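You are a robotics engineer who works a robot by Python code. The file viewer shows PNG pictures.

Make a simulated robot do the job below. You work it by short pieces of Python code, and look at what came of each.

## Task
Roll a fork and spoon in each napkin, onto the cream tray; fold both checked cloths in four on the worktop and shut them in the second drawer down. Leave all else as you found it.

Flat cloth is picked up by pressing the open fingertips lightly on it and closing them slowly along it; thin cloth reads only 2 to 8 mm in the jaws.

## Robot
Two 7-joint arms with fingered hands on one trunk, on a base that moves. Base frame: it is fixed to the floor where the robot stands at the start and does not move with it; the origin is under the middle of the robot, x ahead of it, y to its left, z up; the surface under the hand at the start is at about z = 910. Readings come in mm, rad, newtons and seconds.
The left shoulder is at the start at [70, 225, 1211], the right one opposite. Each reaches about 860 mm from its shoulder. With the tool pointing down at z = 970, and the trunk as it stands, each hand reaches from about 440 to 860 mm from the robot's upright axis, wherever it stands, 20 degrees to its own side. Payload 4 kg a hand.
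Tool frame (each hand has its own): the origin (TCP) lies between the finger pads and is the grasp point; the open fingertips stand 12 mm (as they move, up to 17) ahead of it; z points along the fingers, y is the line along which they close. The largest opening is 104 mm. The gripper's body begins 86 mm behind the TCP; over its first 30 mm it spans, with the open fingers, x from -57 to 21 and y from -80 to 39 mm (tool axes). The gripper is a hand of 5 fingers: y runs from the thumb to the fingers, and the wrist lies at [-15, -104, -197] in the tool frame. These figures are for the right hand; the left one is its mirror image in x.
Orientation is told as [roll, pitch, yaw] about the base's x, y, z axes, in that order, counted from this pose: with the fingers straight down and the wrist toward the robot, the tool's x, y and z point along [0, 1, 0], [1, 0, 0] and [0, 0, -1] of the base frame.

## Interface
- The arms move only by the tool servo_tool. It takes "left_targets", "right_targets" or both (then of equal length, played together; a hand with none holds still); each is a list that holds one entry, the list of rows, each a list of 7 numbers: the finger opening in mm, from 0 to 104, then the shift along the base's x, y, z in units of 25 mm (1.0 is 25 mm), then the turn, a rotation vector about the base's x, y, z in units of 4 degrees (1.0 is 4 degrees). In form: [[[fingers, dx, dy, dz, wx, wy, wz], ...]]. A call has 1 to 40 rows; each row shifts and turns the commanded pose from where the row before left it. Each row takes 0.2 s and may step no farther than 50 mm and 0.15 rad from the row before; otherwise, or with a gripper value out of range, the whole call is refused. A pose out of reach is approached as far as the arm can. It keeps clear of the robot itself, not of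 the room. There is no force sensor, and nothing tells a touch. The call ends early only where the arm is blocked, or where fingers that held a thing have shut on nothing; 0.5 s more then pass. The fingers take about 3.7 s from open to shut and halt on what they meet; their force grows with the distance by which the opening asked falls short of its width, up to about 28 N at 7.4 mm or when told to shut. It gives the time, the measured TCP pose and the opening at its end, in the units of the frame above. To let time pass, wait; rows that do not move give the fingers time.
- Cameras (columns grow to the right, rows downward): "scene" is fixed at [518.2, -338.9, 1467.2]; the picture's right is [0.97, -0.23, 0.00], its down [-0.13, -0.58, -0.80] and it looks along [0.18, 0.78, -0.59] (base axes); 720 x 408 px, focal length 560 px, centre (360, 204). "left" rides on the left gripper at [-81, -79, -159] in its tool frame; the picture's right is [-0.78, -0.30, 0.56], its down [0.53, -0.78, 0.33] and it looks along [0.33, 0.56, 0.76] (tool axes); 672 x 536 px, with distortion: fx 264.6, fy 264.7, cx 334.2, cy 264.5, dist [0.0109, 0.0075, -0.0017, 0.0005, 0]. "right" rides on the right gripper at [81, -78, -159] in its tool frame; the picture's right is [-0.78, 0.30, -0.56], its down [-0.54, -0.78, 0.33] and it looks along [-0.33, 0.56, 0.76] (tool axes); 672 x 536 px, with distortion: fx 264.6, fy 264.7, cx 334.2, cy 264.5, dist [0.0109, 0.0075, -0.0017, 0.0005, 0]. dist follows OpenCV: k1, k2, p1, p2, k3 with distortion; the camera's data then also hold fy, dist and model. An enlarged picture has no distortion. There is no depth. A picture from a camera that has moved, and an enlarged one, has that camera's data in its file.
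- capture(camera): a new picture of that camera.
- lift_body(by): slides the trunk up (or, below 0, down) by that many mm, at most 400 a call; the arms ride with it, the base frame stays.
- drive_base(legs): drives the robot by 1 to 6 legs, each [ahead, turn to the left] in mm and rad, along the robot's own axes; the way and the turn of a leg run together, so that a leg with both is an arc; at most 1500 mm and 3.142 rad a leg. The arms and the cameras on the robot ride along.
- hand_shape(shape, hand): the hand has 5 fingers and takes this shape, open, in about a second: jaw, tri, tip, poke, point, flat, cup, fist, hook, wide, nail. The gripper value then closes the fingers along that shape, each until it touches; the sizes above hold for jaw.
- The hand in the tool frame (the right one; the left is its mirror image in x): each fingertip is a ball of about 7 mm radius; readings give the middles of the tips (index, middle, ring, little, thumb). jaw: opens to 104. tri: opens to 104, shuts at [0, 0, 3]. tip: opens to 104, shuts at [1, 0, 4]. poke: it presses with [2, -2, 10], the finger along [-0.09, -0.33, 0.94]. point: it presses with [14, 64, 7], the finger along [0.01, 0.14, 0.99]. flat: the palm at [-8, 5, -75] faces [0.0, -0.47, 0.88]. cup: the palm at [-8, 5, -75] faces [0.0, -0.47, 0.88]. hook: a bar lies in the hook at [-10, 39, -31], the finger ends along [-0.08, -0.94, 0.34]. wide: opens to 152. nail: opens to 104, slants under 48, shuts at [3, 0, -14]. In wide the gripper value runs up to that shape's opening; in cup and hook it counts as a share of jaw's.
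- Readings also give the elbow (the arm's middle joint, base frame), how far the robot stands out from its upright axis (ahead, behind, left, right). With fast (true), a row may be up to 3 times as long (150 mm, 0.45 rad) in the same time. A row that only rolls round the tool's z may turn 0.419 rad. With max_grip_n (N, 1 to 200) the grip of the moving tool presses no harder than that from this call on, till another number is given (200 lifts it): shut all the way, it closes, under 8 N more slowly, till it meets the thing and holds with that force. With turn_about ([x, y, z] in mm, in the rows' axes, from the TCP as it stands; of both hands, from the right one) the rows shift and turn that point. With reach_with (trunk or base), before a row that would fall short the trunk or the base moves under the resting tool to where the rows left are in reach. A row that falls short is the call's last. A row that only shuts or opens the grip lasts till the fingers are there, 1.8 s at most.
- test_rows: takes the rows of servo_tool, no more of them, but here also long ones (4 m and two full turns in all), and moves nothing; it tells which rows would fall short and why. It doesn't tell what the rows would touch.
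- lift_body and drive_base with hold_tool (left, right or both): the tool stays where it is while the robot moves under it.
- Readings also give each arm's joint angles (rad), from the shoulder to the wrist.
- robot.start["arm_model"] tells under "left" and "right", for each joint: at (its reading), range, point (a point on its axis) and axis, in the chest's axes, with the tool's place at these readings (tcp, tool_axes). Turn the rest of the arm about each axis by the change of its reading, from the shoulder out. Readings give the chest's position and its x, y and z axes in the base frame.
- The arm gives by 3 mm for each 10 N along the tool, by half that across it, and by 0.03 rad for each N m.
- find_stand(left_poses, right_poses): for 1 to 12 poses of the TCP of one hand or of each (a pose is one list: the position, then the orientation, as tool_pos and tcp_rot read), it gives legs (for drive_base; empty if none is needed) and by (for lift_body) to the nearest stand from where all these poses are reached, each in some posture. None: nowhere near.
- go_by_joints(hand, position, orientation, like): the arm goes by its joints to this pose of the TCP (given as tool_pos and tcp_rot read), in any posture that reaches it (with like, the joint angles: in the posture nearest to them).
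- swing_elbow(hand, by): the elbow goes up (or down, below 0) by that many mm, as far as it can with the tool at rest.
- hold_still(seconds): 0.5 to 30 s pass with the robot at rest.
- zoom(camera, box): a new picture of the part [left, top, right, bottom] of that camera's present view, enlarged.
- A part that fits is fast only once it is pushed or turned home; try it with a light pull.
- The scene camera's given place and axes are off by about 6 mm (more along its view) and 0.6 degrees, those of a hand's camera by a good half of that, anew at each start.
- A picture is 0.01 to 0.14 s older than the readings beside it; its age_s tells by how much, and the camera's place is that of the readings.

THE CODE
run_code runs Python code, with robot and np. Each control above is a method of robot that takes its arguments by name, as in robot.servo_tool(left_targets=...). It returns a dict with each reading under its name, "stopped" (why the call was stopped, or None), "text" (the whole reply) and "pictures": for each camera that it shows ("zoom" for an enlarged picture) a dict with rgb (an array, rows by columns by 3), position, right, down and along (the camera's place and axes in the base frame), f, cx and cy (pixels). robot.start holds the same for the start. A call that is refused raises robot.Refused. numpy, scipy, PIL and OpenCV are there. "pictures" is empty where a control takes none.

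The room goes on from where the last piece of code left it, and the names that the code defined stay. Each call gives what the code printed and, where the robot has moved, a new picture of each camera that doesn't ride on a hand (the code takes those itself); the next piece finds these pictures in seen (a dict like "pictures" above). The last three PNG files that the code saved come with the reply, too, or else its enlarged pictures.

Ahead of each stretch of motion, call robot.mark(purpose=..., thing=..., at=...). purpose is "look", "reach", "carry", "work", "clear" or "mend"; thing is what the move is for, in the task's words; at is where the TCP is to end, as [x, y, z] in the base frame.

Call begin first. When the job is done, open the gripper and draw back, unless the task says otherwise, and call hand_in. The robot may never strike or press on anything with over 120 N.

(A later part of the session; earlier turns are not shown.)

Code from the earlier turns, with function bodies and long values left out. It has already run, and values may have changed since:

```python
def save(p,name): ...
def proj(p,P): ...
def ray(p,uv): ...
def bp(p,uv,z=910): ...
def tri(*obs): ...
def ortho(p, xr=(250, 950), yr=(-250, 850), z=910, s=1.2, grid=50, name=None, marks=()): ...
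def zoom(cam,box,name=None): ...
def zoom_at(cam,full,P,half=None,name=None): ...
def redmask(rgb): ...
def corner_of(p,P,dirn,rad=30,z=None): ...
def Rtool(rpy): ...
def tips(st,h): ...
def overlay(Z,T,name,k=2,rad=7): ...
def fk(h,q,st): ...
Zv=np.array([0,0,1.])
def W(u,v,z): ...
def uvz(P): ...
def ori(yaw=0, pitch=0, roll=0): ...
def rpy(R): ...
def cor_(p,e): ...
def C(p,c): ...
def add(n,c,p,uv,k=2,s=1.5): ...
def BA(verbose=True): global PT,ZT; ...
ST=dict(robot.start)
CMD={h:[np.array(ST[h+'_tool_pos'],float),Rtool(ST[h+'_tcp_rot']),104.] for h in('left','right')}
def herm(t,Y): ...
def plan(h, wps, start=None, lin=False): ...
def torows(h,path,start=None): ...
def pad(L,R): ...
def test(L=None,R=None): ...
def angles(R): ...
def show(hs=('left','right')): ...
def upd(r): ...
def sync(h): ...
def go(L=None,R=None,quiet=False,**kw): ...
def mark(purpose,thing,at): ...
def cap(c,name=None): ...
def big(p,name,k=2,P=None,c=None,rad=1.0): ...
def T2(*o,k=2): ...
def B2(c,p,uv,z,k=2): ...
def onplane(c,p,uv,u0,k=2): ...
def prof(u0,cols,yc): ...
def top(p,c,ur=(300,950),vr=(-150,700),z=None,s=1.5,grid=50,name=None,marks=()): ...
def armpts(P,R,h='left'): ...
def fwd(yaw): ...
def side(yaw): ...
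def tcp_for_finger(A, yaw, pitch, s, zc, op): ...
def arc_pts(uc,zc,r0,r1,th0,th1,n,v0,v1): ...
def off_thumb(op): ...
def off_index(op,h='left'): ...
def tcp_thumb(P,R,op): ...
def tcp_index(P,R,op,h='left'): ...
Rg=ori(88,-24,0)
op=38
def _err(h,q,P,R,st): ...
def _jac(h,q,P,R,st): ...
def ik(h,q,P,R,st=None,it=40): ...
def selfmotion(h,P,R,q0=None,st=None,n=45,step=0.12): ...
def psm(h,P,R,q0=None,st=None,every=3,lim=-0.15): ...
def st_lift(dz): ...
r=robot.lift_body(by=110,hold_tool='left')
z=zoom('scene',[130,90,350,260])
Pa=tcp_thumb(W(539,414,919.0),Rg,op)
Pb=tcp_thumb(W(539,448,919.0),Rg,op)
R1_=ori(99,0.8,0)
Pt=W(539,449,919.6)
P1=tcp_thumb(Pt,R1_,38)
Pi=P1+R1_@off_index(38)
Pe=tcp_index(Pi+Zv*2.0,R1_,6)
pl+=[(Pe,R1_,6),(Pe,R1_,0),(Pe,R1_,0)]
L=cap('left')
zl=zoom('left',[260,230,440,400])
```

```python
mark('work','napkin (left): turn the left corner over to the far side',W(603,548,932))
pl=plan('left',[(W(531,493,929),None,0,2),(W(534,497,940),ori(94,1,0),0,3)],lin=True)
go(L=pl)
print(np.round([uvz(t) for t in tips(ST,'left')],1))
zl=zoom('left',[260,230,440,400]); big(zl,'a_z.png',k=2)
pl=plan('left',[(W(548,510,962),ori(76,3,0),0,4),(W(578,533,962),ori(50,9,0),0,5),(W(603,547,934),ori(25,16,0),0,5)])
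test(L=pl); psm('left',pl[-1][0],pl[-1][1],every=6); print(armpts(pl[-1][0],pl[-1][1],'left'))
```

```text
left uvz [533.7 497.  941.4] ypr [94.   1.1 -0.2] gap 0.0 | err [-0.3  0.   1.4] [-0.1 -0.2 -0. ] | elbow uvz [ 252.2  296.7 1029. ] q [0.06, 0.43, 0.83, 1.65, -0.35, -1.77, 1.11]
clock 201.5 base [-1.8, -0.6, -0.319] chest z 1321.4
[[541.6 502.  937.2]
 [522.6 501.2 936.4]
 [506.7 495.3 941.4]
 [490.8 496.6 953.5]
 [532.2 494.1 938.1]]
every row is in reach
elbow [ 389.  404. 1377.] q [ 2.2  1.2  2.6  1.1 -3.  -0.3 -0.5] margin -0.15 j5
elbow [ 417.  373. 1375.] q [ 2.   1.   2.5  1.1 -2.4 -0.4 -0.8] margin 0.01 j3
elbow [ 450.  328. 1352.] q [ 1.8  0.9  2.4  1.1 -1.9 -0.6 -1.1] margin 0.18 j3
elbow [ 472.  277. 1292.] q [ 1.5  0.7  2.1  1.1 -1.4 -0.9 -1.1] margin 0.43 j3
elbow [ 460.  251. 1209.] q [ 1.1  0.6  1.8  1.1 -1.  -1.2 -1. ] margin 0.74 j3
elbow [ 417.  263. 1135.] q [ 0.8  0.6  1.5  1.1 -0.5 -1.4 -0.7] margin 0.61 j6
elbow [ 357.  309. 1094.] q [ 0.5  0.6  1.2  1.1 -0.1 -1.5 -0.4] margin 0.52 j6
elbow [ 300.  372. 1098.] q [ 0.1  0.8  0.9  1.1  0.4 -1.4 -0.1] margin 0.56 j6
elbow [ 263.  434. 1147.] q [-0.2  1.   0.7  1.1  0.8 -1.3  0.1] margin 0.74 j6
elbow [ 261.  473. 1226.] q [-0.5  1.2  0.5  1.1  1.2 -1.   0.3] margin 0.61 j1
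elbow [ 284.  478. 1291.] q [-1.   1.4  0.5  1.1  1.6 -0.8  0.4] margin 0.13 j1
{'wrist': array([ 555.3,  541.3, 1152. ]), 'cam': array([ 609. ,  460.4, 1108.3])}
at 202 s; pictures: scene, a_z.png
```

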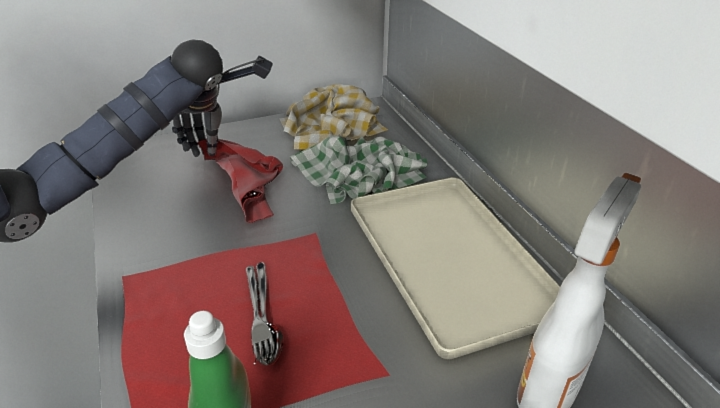

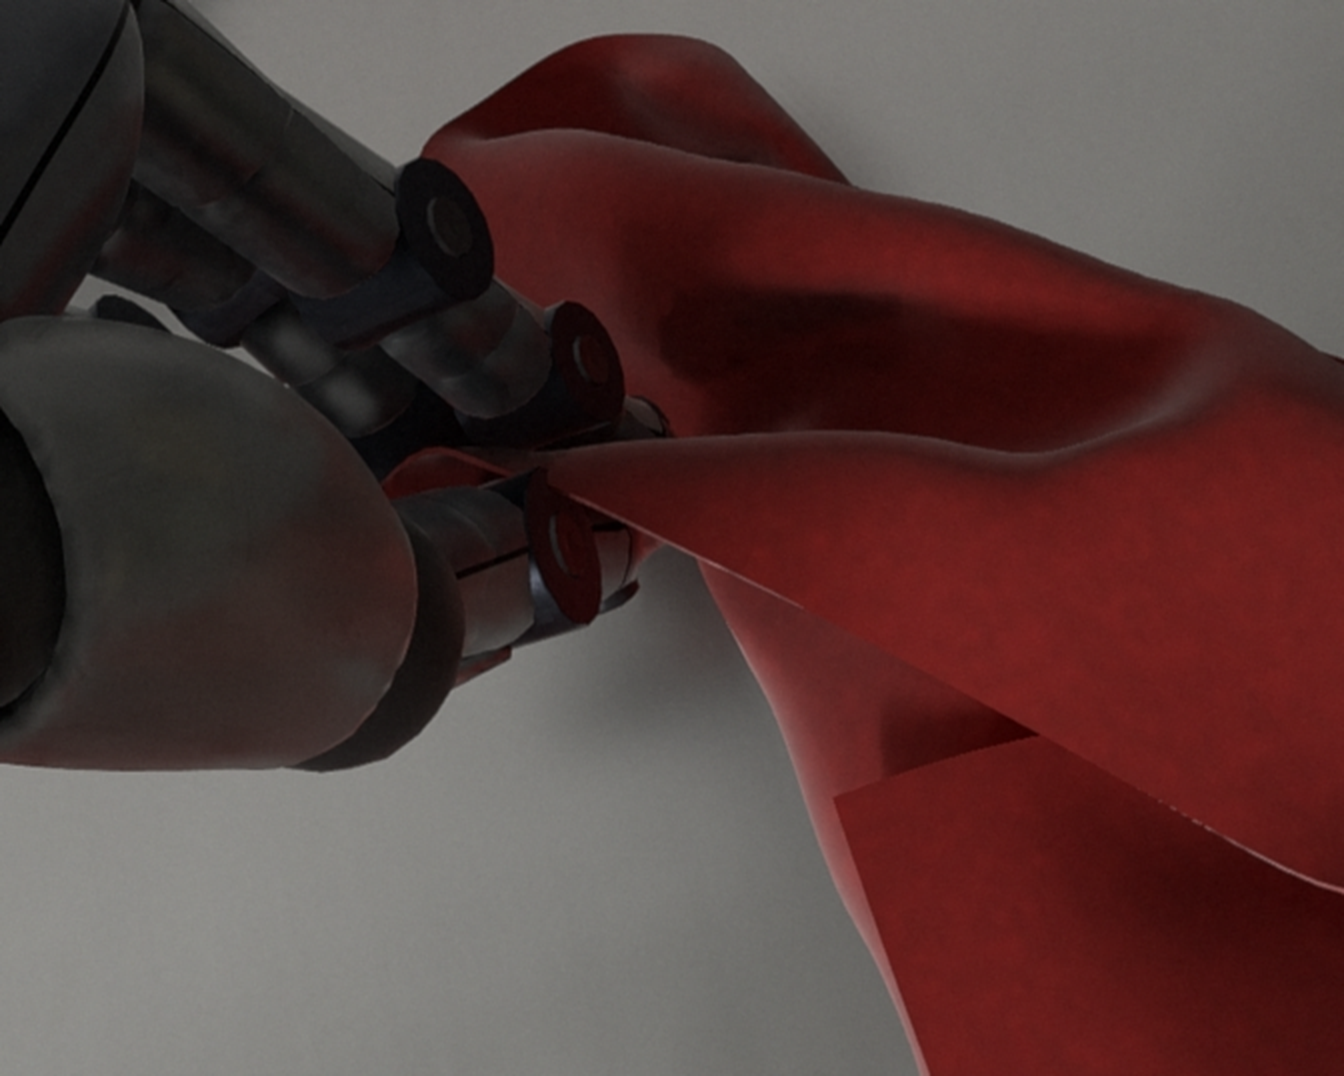

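```python
go(L=pl)
print(np.round([uvz(t) for t in tips(ST,'left')],1))
L=cap('left')
big(L,'a_left.png',k=2)
z=zoom('scene',[130,90,350,260]); big(z,'a_z.png',k=2)
top(L,'left',(420,740),(240,640),z=920,s=2.5,grid=20,name='a_top.png')
```

```text
left uvz [602.9 547.6 934.8] ypr [25.1 15.9 -0.1] gap 0.0 | err [-0.1  0.6  0.8] [-0.1 -0.1  0.1] | elbow uvz [ 286.2  390.2 1107. ] q [0.04, 0.82, 0.84, 1.11, 0.5, -1.41, -0.04]
clock 208.7 base [-1.8, -0.6, -0.319] chest z 1321.2
[[608.6 542.2 929.6]
 [601.5 558.8 927.9]
 [591.6 572.2 934.8]
 [589.7 588.7 945.9]
 [600.4 549.  933.2]]
at 209 s; pictures: scene, a_left.png, a_z.png, a_top.png
```

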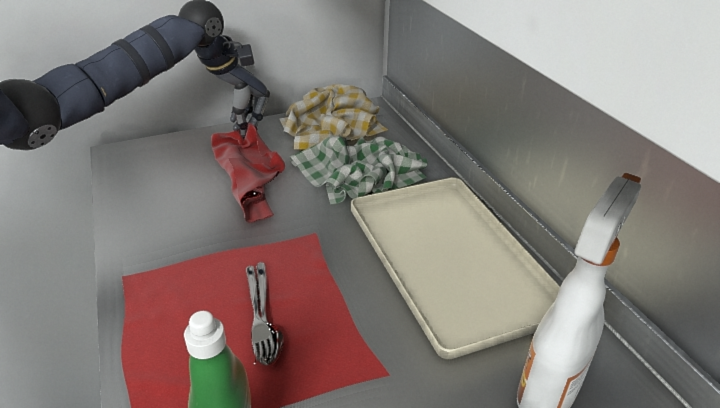

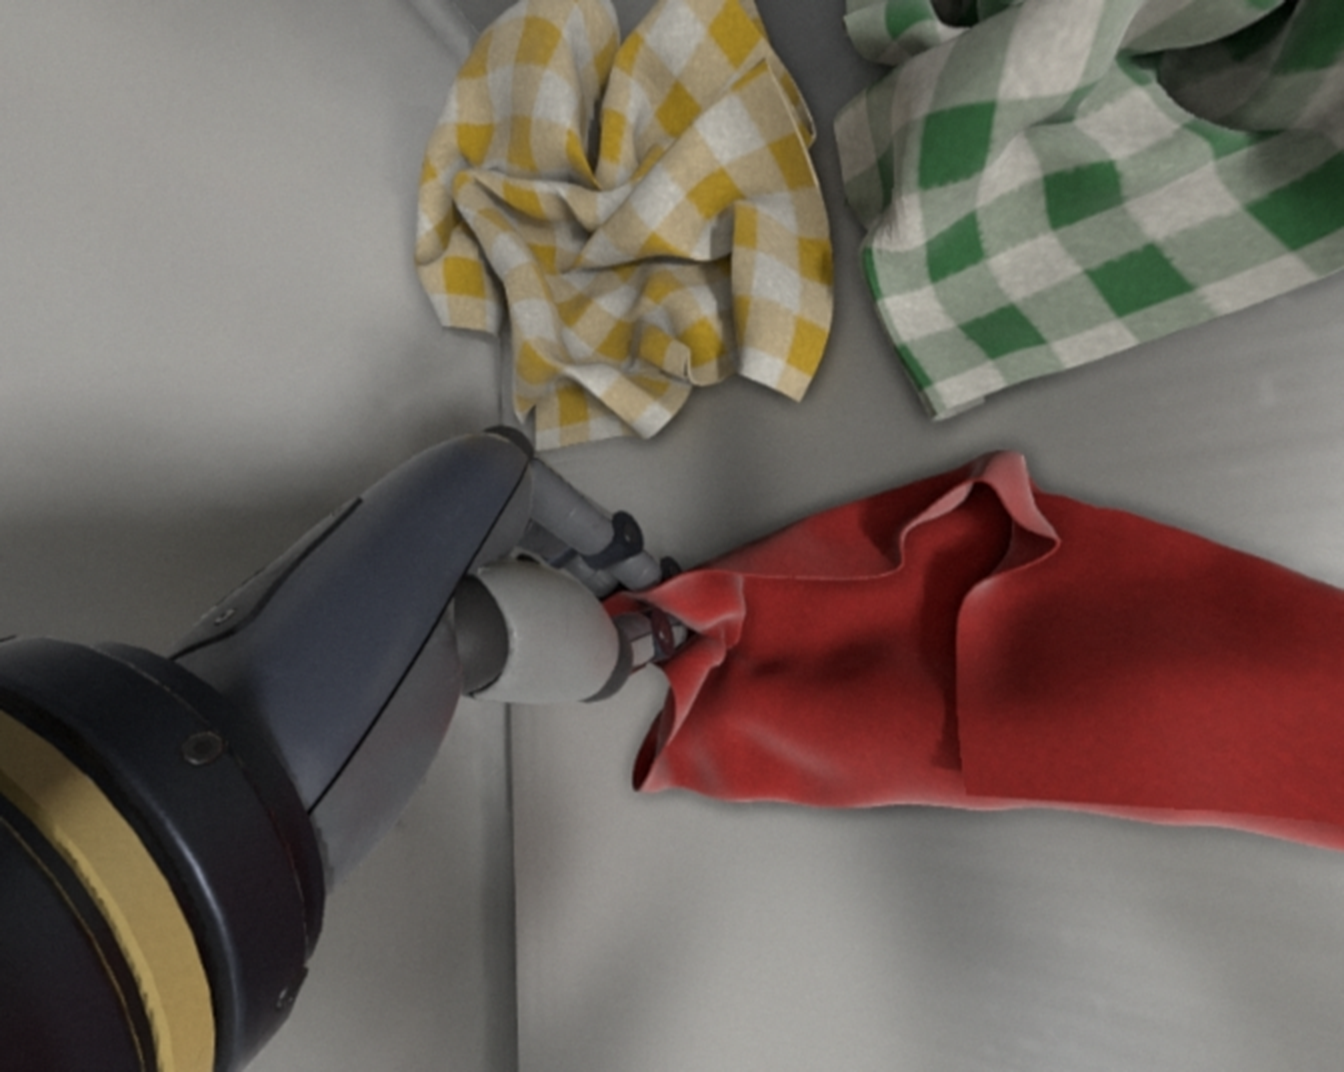

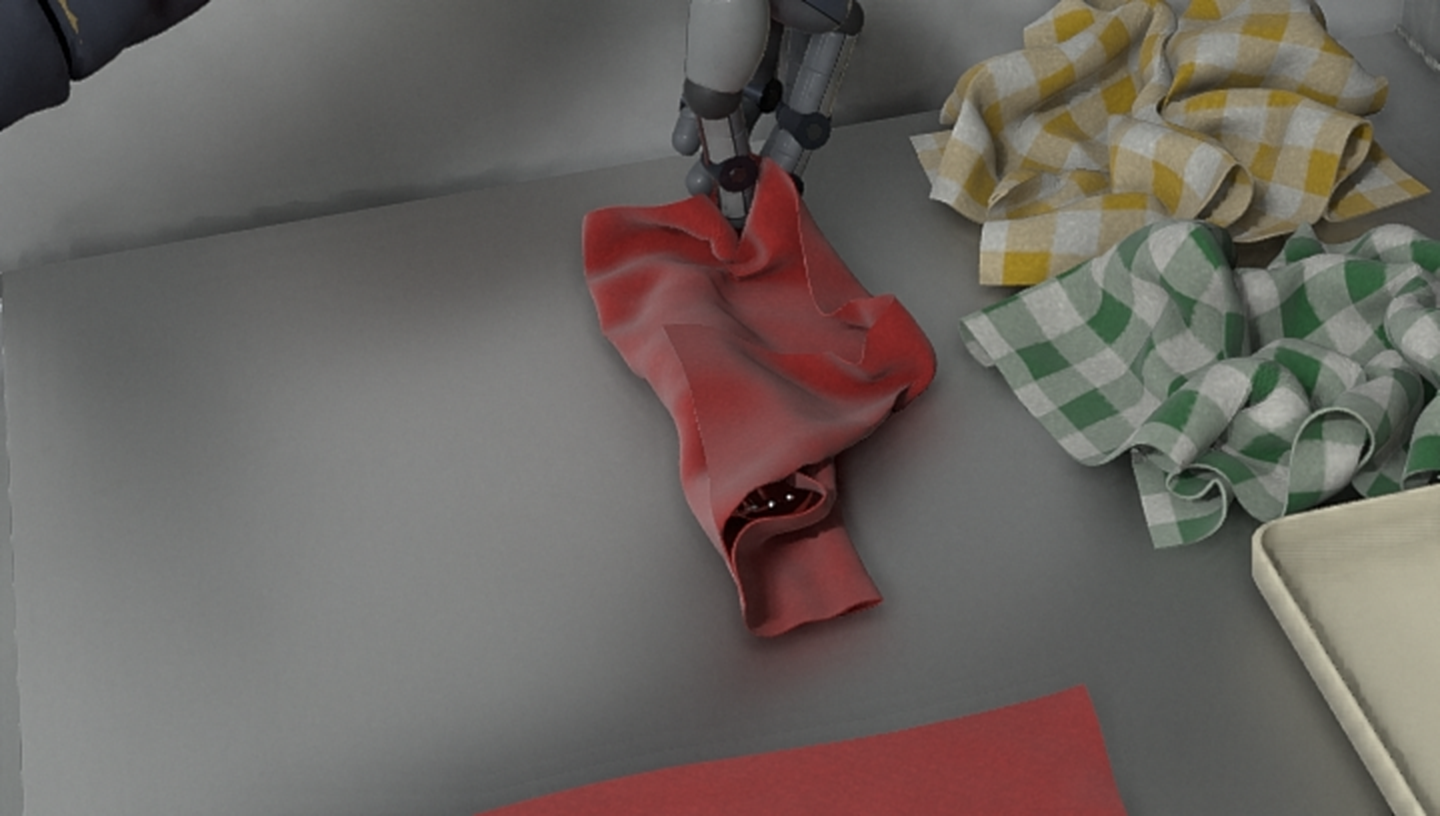

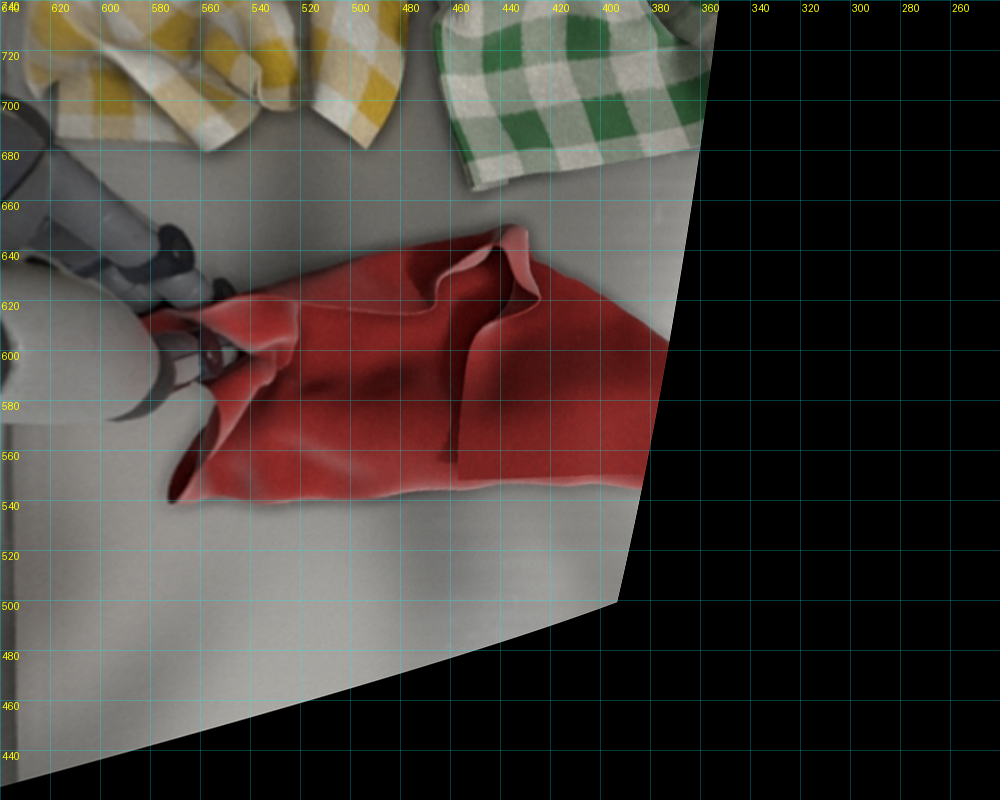

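```python
pl=plan('left',[(W(620,555,929),ori(18,12,0),0,4)])
pl+=plan('left',[(W(631,558,931),ori(15,-4,0),26,5),(W(668,560,932),ori(10,-16,0),30,5)],start=pl[-1],lin=True)
pl+=plan('left',[(W(664,552,965),ori(0,-10,0),34,3),(W(610,480,990),ori(-35,0,0),40,7)],start=pl[-1])
test(L=pl); print([np.round(armpts(p[0],p[1],'left')['wrist']) for p in pl[::3]])
mark('clear','napkin (left)',pl[-1][0])
go(L=pl)
L=cap('left')
big(L,'a_left.png',k=2)
z=zoom('scene',[160,100,340,240]); big(z,'a_z.png',k=2)
top(L,'left',(420,740),(240,640),z=925,s=2.5,grid=20,name='a_top.png')
```

```text
every row is in reach
[array([ 556.,  543., 1151.]), array([ 558.,  550., 1143.]), array([ 530.,  545., 1131.]), array([ 513.,  543., 1115.]), array([ 513.,  546., 1099.]), array([ 522.,  560., 1124.]), array([ 531.,  571., 1160.]), array([ 533.,  559., 1182.])]
left uvz [609.8 480.2 990.9] ypr [-34.8  -0.3  -0.1] gap 40.0 | err [-0.2  0.2  0.9] [-0.2 -0.2  0.2] | elbow uvz [ 261.1  415.5 1121. ] q [-0.12, 0.87, 0.9, 1.22, 1.18, -1.49, -0.98]
clock 214.3 base [-1.8, -0.6, -0.319] chest z 1321.2
at 214 s; pictures: scene, a_left.png, a_z.png, a_top.png
```

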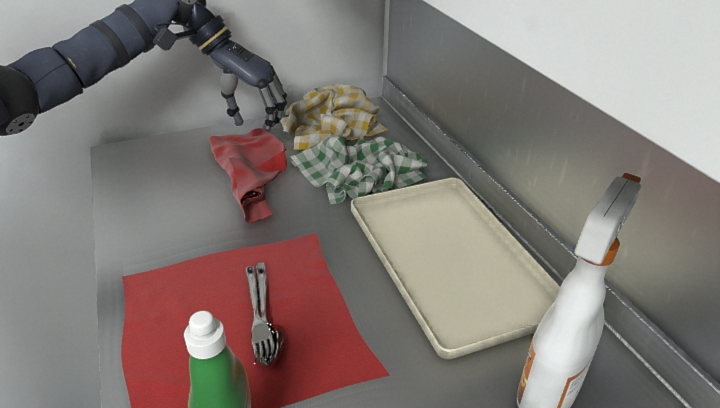

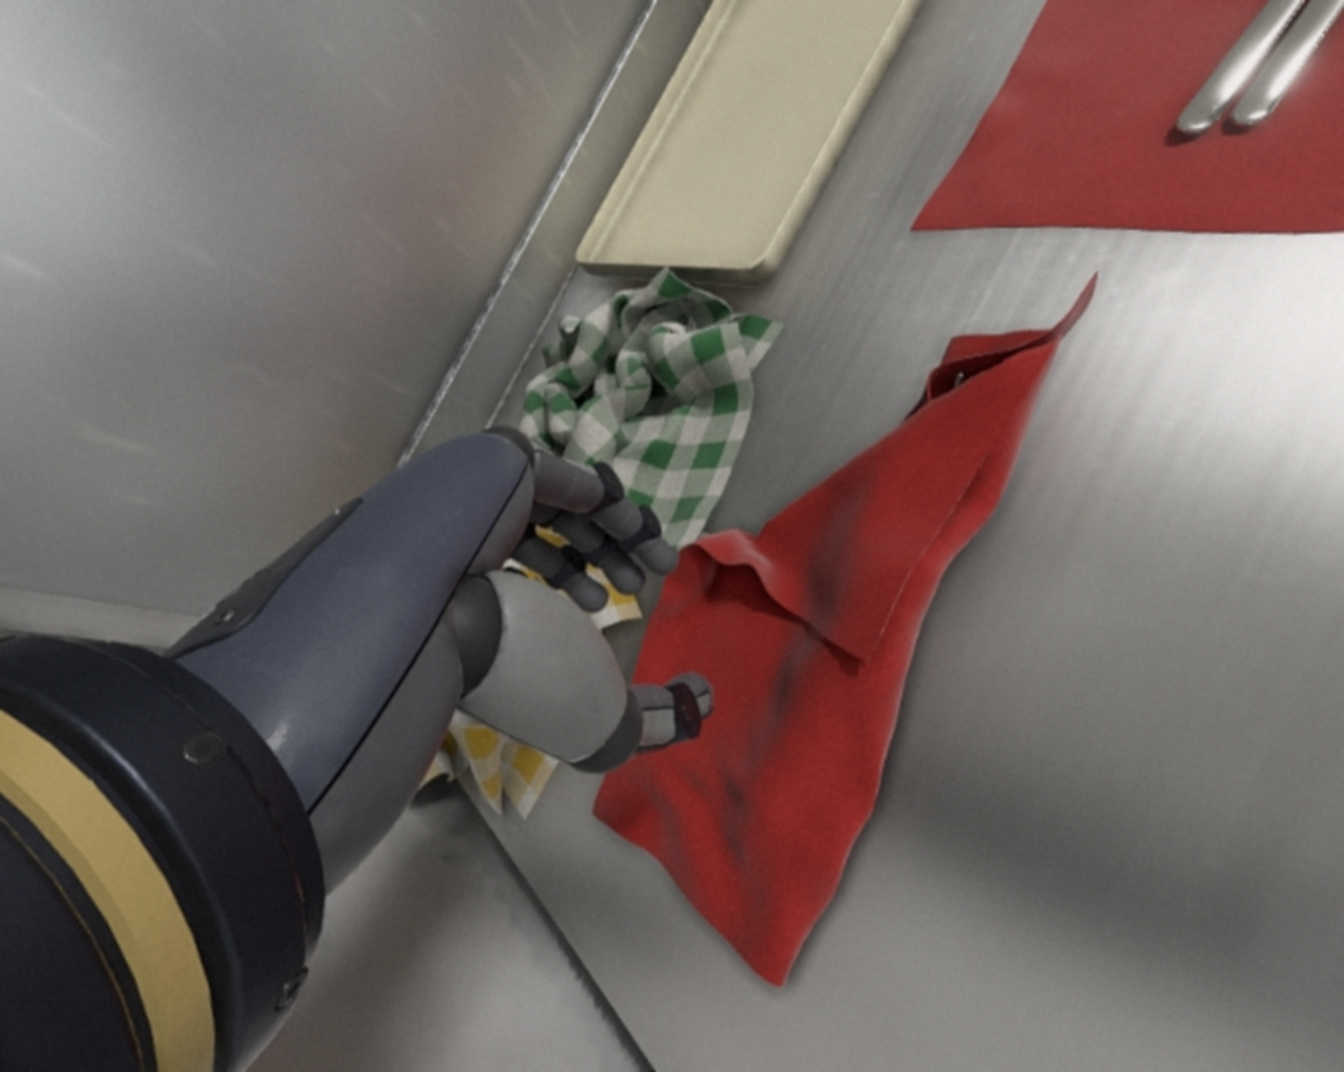

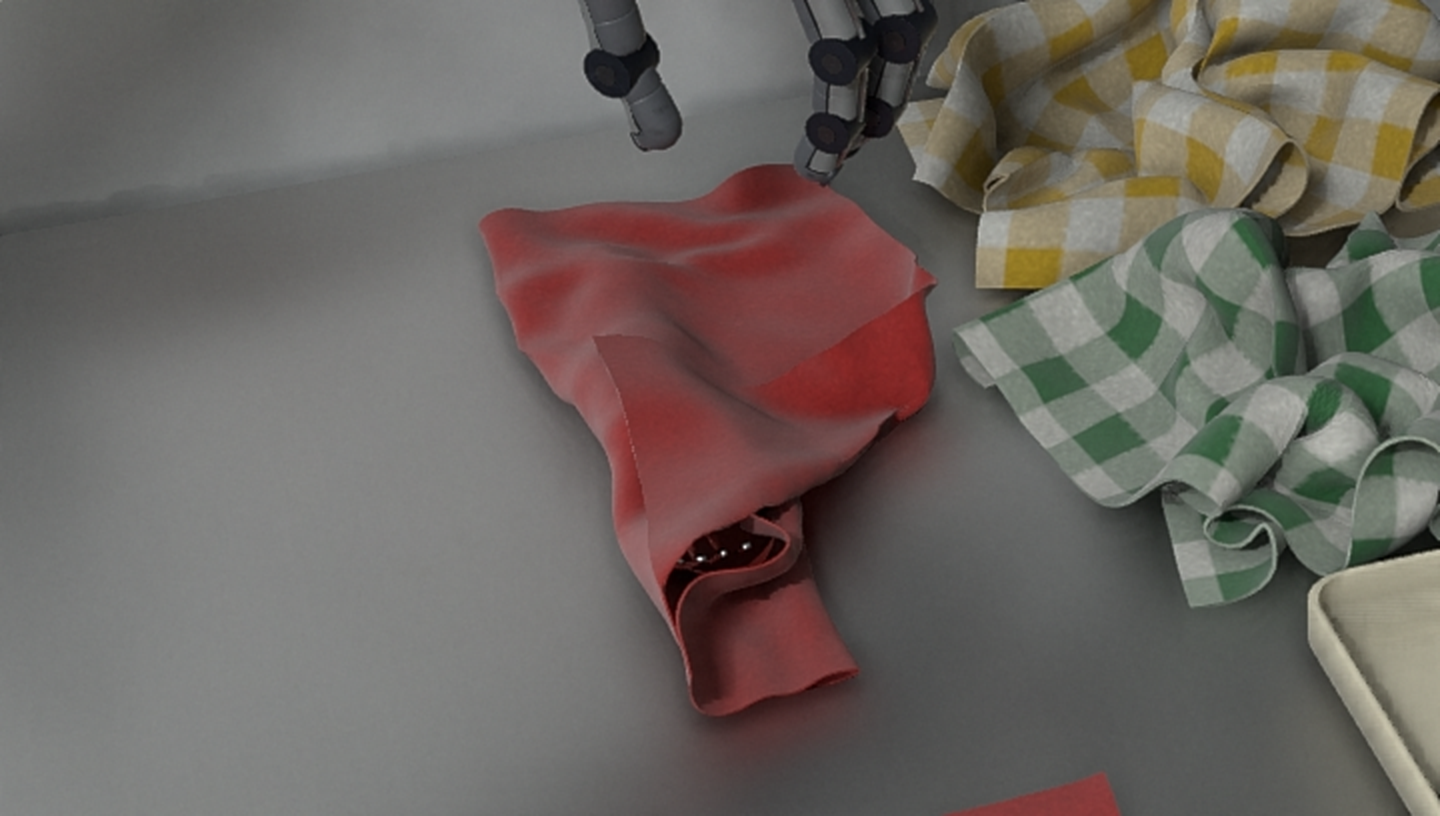

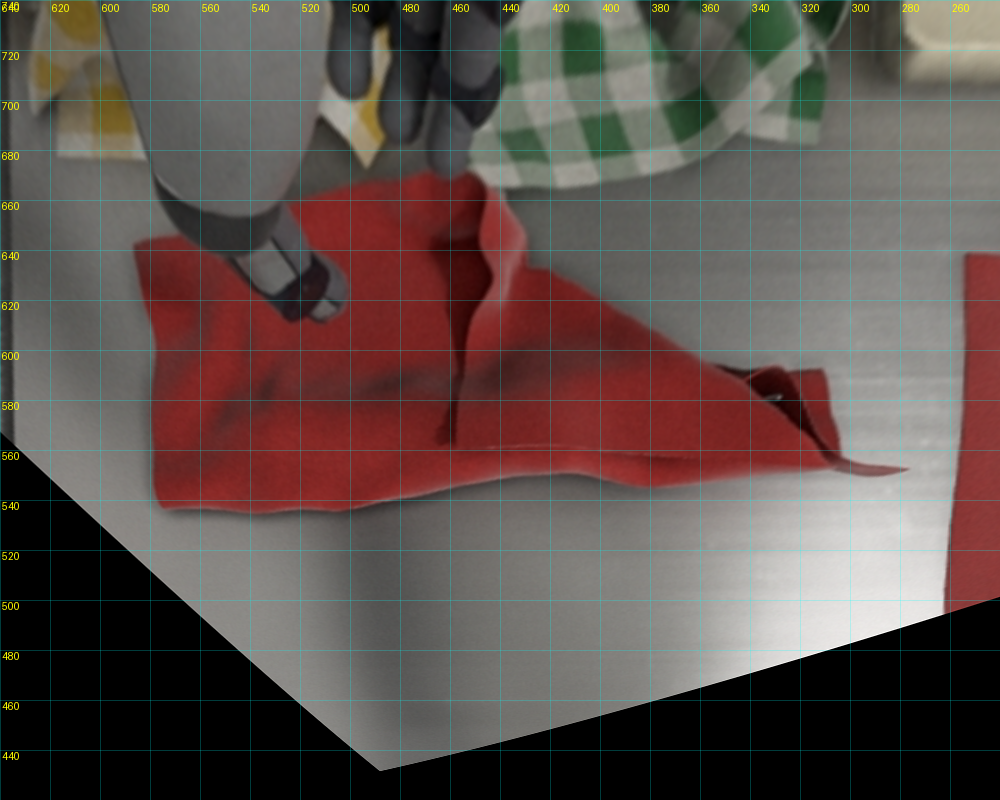

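```python
print('corner',T2(('left',L,(866,663)),('scene',z,(594,337))))
def epi(uvL,zs,cam2='scene',pic2=None,pic1=None,cam1='left'):
    out=[]
    for zz in zs:
        P=B2(cam1,pic1,uvL,zz); q=np.array(proj(C(pic2,cam2),W(*P)))*2
        out.append((np.round(P).tolist(),np.round(q).ravel()[:2].tolist()))
    return out
for uvL in [(845,650),(820,632),(795,613),(775,598),(757,573),(730,560),(700,545)]:
    print(uvL,epi(uvL,(920,928,936,944,952),pic2=z,pic1=L))
zl=zoom('left',[330,240,470,360]); big(zl,'a_zl.png',k=2)
z2=zoom('scene',[215,125,300,195]); big(z2,'a_z.png',k=2)
```

```text
corner (array([555.7, 457.8, 942.7]), array([0.2, 0.2]))
(845, 650) [([572.0, 457.0, 920.0], [659.0, 391.0]), ([570.0, 457.0, 928.0], [647.0, 370.0]), ([567.0, 457.0, 936.0], [635.0, 350.0]), ([564.0, 457.0, 944.0], [623.0, 329.0]), ([562.0, 457.0, 952.0], [611.0, 308.0])]
(820, 632) [([585.0, 456.0, 920.0], [702.0, 386.0]), ([582.0, 456.0, 928.0], [689.0, 366.0]), ([579.0, 456.0, 936.0], [676.0, 345.0]), ([576.0, 456.0, 944.0], [663.0, 324.0]), ([573.0, 456.0, 952.0], [649.0, 303.0])]
(795, 613) [([600.0, 453.0, 920.0], [750.0, 381.0]), ([596.0, 453.0, 928.0], [735.0, 361.0]), ([592.0, 454.0, 936.0], [721.0, 341.0]), ([589.0, 454.0, 944.0], [706.0, 320.0]), ([585.0, 454.0, 952.0], [691.0, 299.0])]
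(775, 598) [([612.0, 451.0, 920.0], [790.0, 377.0]), ([608.0, 452.0, 928.0], [775.0, 357.0]), ([604.0, 452.0, 936.0], [759.0, 336.0]), ([600.0, 452.0, 944.0], [743.0, 316.0]), ([596.0, 452.0, 952.0], [727.0, 295.0])]
(757, 573) [([627.0, 445.0, 920.0], [843.0, 379.0]), ([622.0, 445.0, 928.0], [826.0, 359.0]), ([618.0, 445.0, 936.0], [808.0, 339.0]), ([613.0, 446.0, 944.0], [791.0, 318.0]), ([608.0, 446.0, 952.0], [773.0, 297.0])]
(730, 560) [([644.0, 445.0, 920.0], [897.0, 368.0]), ([639.0, 445.0, 928.0], [879.0, 349.0]), ([634.0, 446.0, 936.0], [860.0, 329.0]), ([629.0, 446.0, 944.0], [841.0, 309.0]), ([623.0, 446.0, 952.0], [822.0, 288.0])]
(700, 545) [([665.0, 445.0, 920.0], [964.0, 356.0]), ([659.0, 445.0, 928.0], [943.0, 336.0]), ([653.0, 445.0, 936.0], [923.0, 317.0]), ([648.0, 446.0, 944.0], [902.0, 298.0]), ([642.0, 446.0, 952.0], [881.0, 278.0])]
at 214 s; pictures: a_zl.png, a_z.png
```

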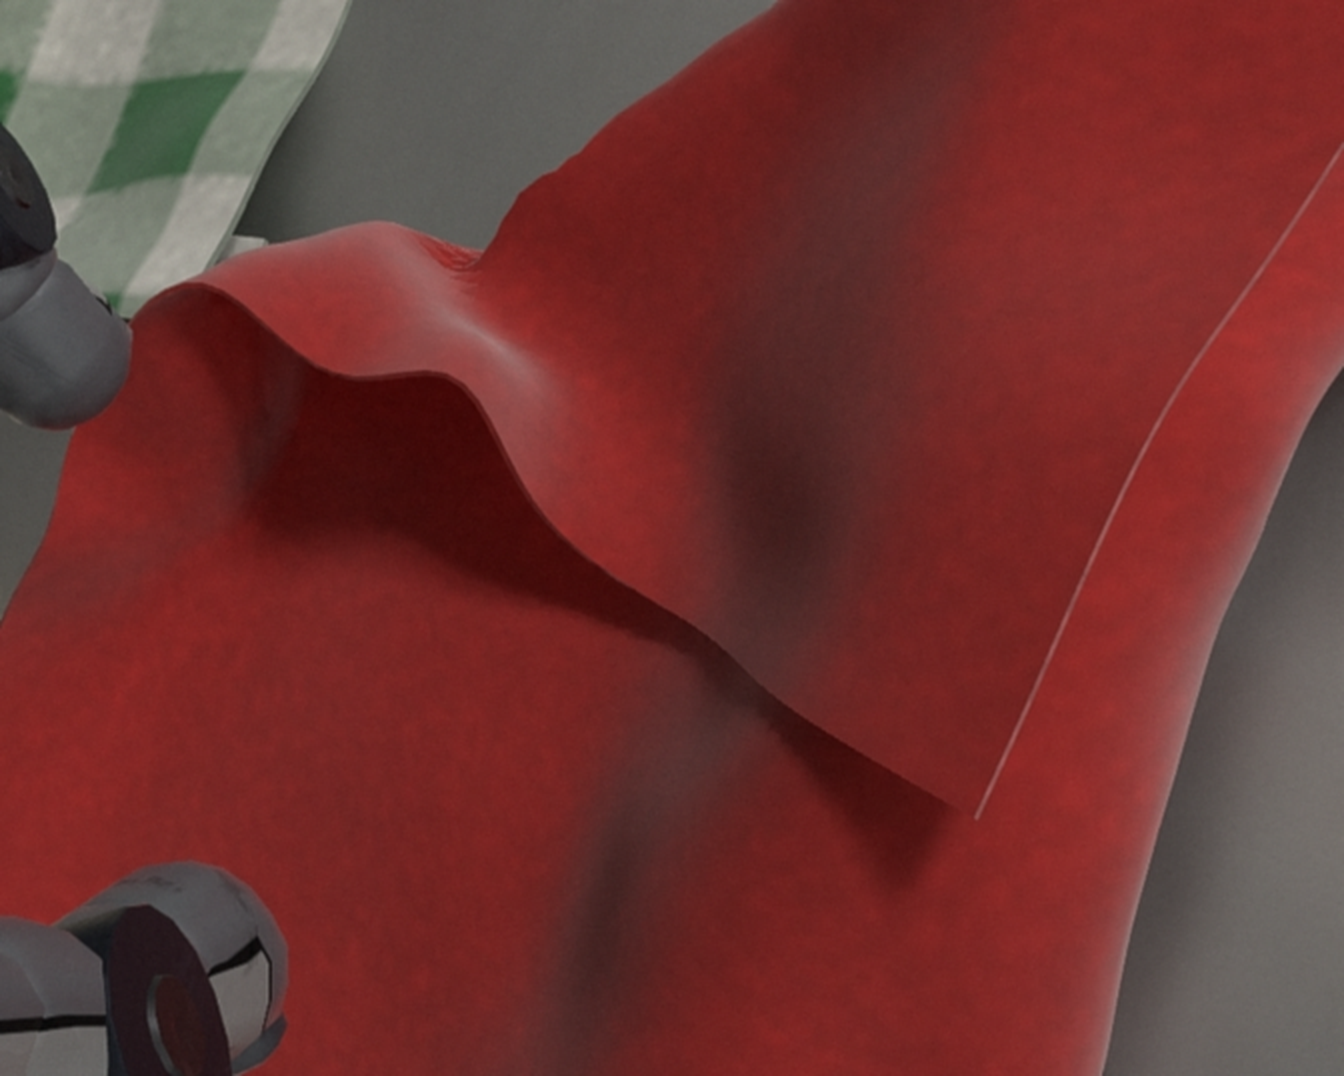

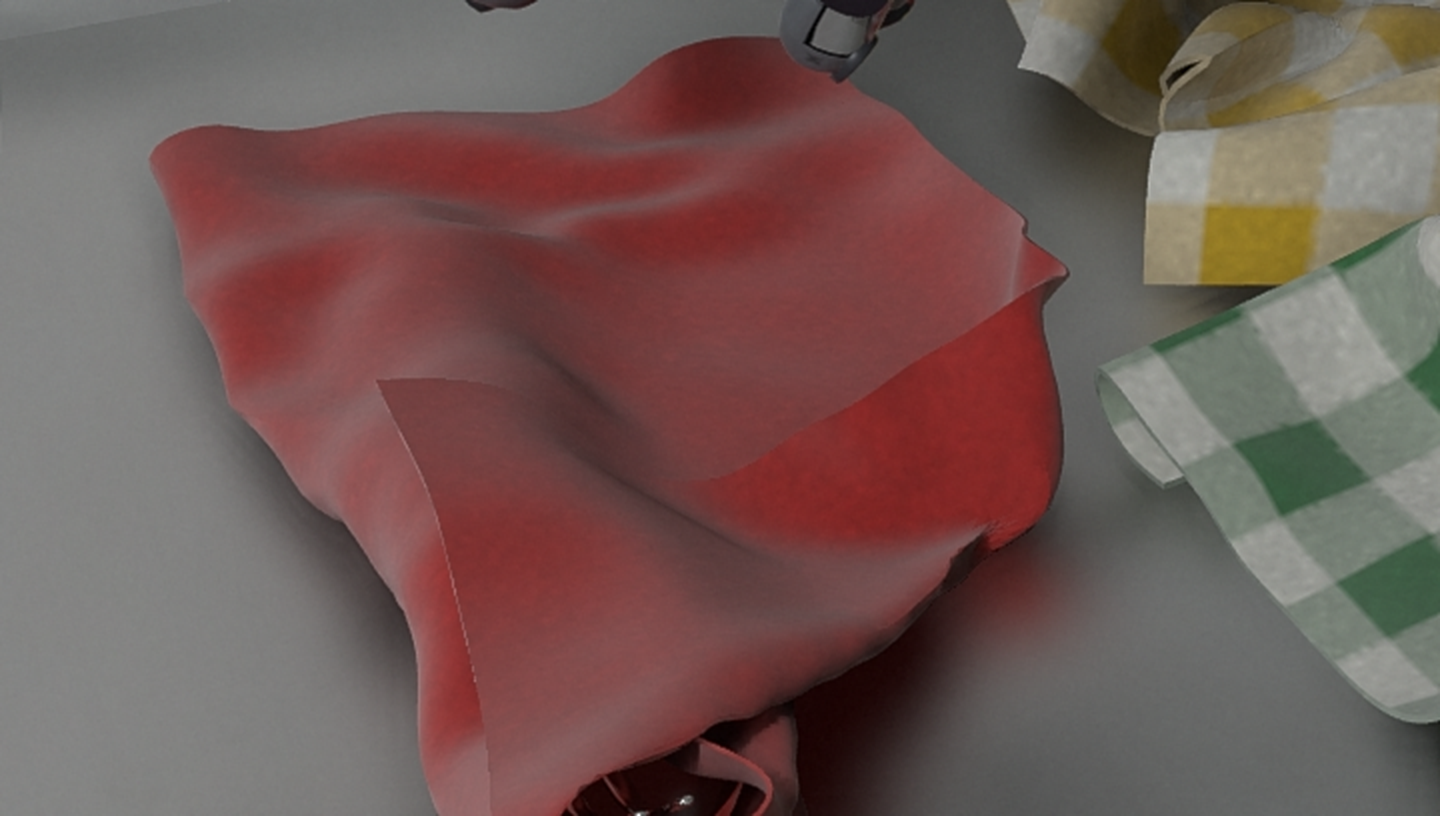

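```python
Rg=ori(-72,2,0); op=38
Pt=W(558,477,940.6)
P1=tcp_thumb(Pt,Rg,op); Pi=P1+Rg@off_index(op); print(uvz(P1),uvz(Pi),armpts(P1,Rg,'left'))
pl=plan('left',[(P1+Zv*22,Rg,op,8),(P1,None,None,4)])
test(L=pl); psm('left',P1,Rg,every=8)
mark('reach','napkin (left): folded-back right corner',P1)
go(L=pl)
print(np.round([uvz(t) for t in tips(ST,'left')],1))
zl=zoom('left',[280,230,460,390]); big(zl,'a_zl.png',k=2)
z=zoom('scene',[160,100,340,240]); big(z,'a_z.png',k=2)
```

```text
[566.4 451.2 942.7] [568.6 424.8 937.7] {'wrist': array([ 550.6,  548.2, 1143.2]), 'cam': array([ 467. ,  495.1, 1104.3])}
every row is in reach
elbow [ 406.  389. 1367.] q [ 2.   1.1  2.6  1.1 -2.4 -1.1 -2.5] margin -0.05 j3
elbow [ 459.  312. 1323.] q [ 1.6  0.8  2.3  1.1 -1.7 -1.4 -2.7] margin 0.25 j3
elbow [ 464.  263. 1229.] q [ 1.2  0.6  1.9  1.1 -1.1 -1.8 -2.6] margin 0.18 j6
elbow [ 421.  266. 1141.] q [ 0.8  0.6  1.6  1.1 -0.4 -2.1 -2.3] margin -0.06 j6
elbow [ 357.  311. 1095.] q [ 0.5  0.6  1.2  1.1  0.3 -2.1 -1.9] margin -0.08 j6
elbow [ 292.  382. 1101.] q [ 0.1  0.8  0.9  1.1  1.  -1.9 -1.6] margin 0.14 j6
elbow [ 257.  452. 1173.] q [-0.3  1.1  0.6  1.1  1.7 -1.5 -1.6] margin 0.52 j6
elbow [ 275.  479. 1269.] q [-0.8  1.4  0.4  1.1  2.3 -1.1 -1.7] margin 0.37 j1
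left uvz [565.8 452.  943.7] ypr [-71.7   1.9   0.2] gap 39.6 | err [-0.6  0.8  1. ] [-0.  -0.2  0.3] | elbow uvz [ 266.7  419.9 1128. ] q [-0.12, 0.91, 0.74, 1.08, 1.34, -1.69, -1.57]
clock 217.1 base [-1.8, -0.6, -0.319] chest z 1321.2
[[569.1 425.  938.7]
 [584.7 430.9 938.7]
 [601.2 435.1 944. ]
 [615.5 438.8 954.9]
 [557.4 477.4 941.1]]
at 217 s; pictures: scene, a_zl.png, a_z.png
```

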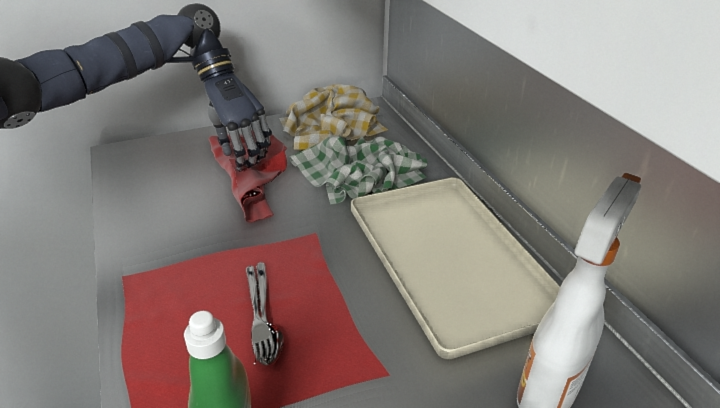

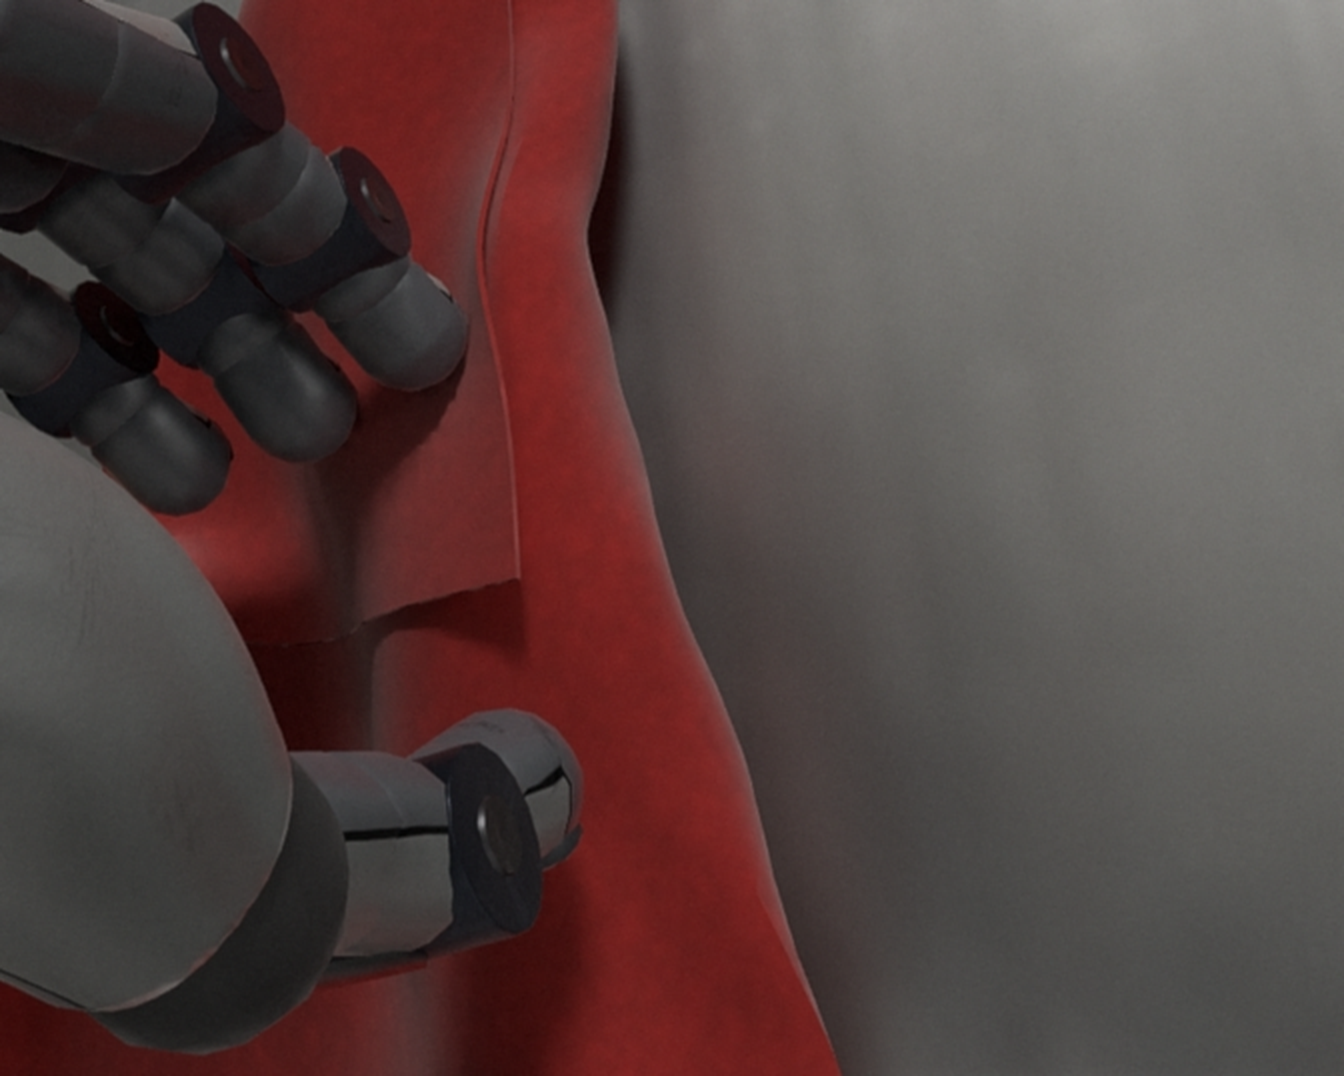

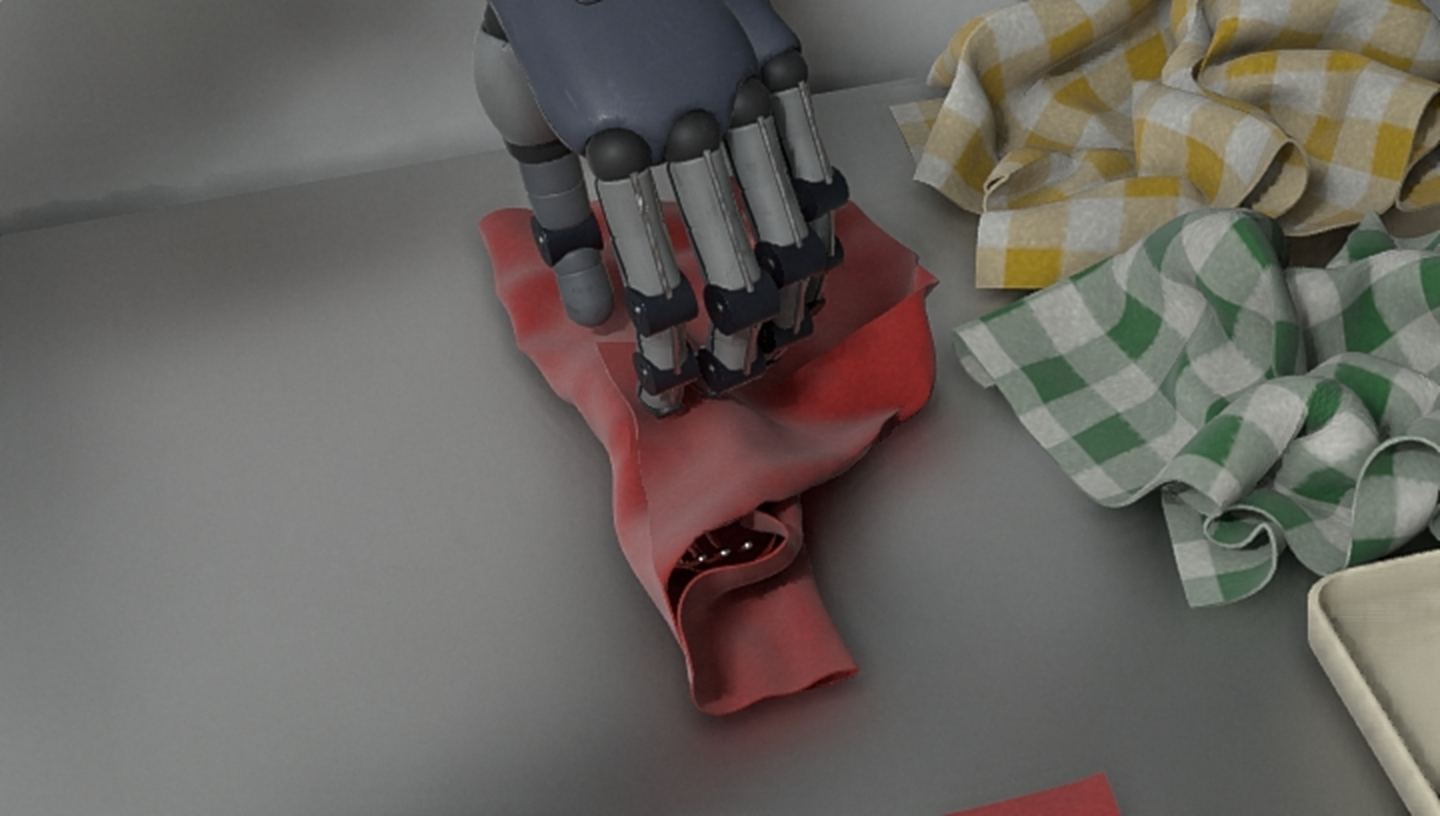

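```python
Pi2=Pi-Zv*3.0
pl=[(tcp_index(Pi2,Rg,38),Rg,38)]*2
for o in (33,28,23,18,13):
    pl.append((tcp_index(Pi2+Zv*(0.0 if o>20 else 0.7 if o>15 else 1.5),Rg,o),Rg,o))
Pe=tcp_index(Pi2+Zv*2.0,Rg,6)
pl+=[(Pe,Rg,6),(Pe+Zv*1,Rg,0),(Pe+Zv*1,Rg,0)]
go(L=pl,max_grip_n=12)
print(np.round([uvz(t) for t in tips(ST,'left')],1))
zl=zoom('left',[280,230,460,390]); big(zl,'a_zl.png',k=2)
z=zoom('scene',[160,100,340,240]); big(z,'a_z.png',k=2)
```

```text
left uvz [570.6 436.1 942.4] ypr [-72.2   2.1  -0.2] gap 0.0 | err [-0.8  0.1  0.3] [ 0.   0.2 -0.2] | elbow uvz [ 269.2  415.5 1124. ] q [-0.1, 0.89, 0.7, 1.12, 1.33, -1.69, -1.54]
clock 219.6 base [-1.8, -0.6, -0.319] chest z 1321.2
[[564.7 430.5 937.2]
 [581.8 436.4 937.3]
 [595.9 444.3 940.7]
 [613.  445.4 953.9]
 [567.4 446.  939.8]]
at 220 s; pictures: scene, a_zl.png, a_z.png
```

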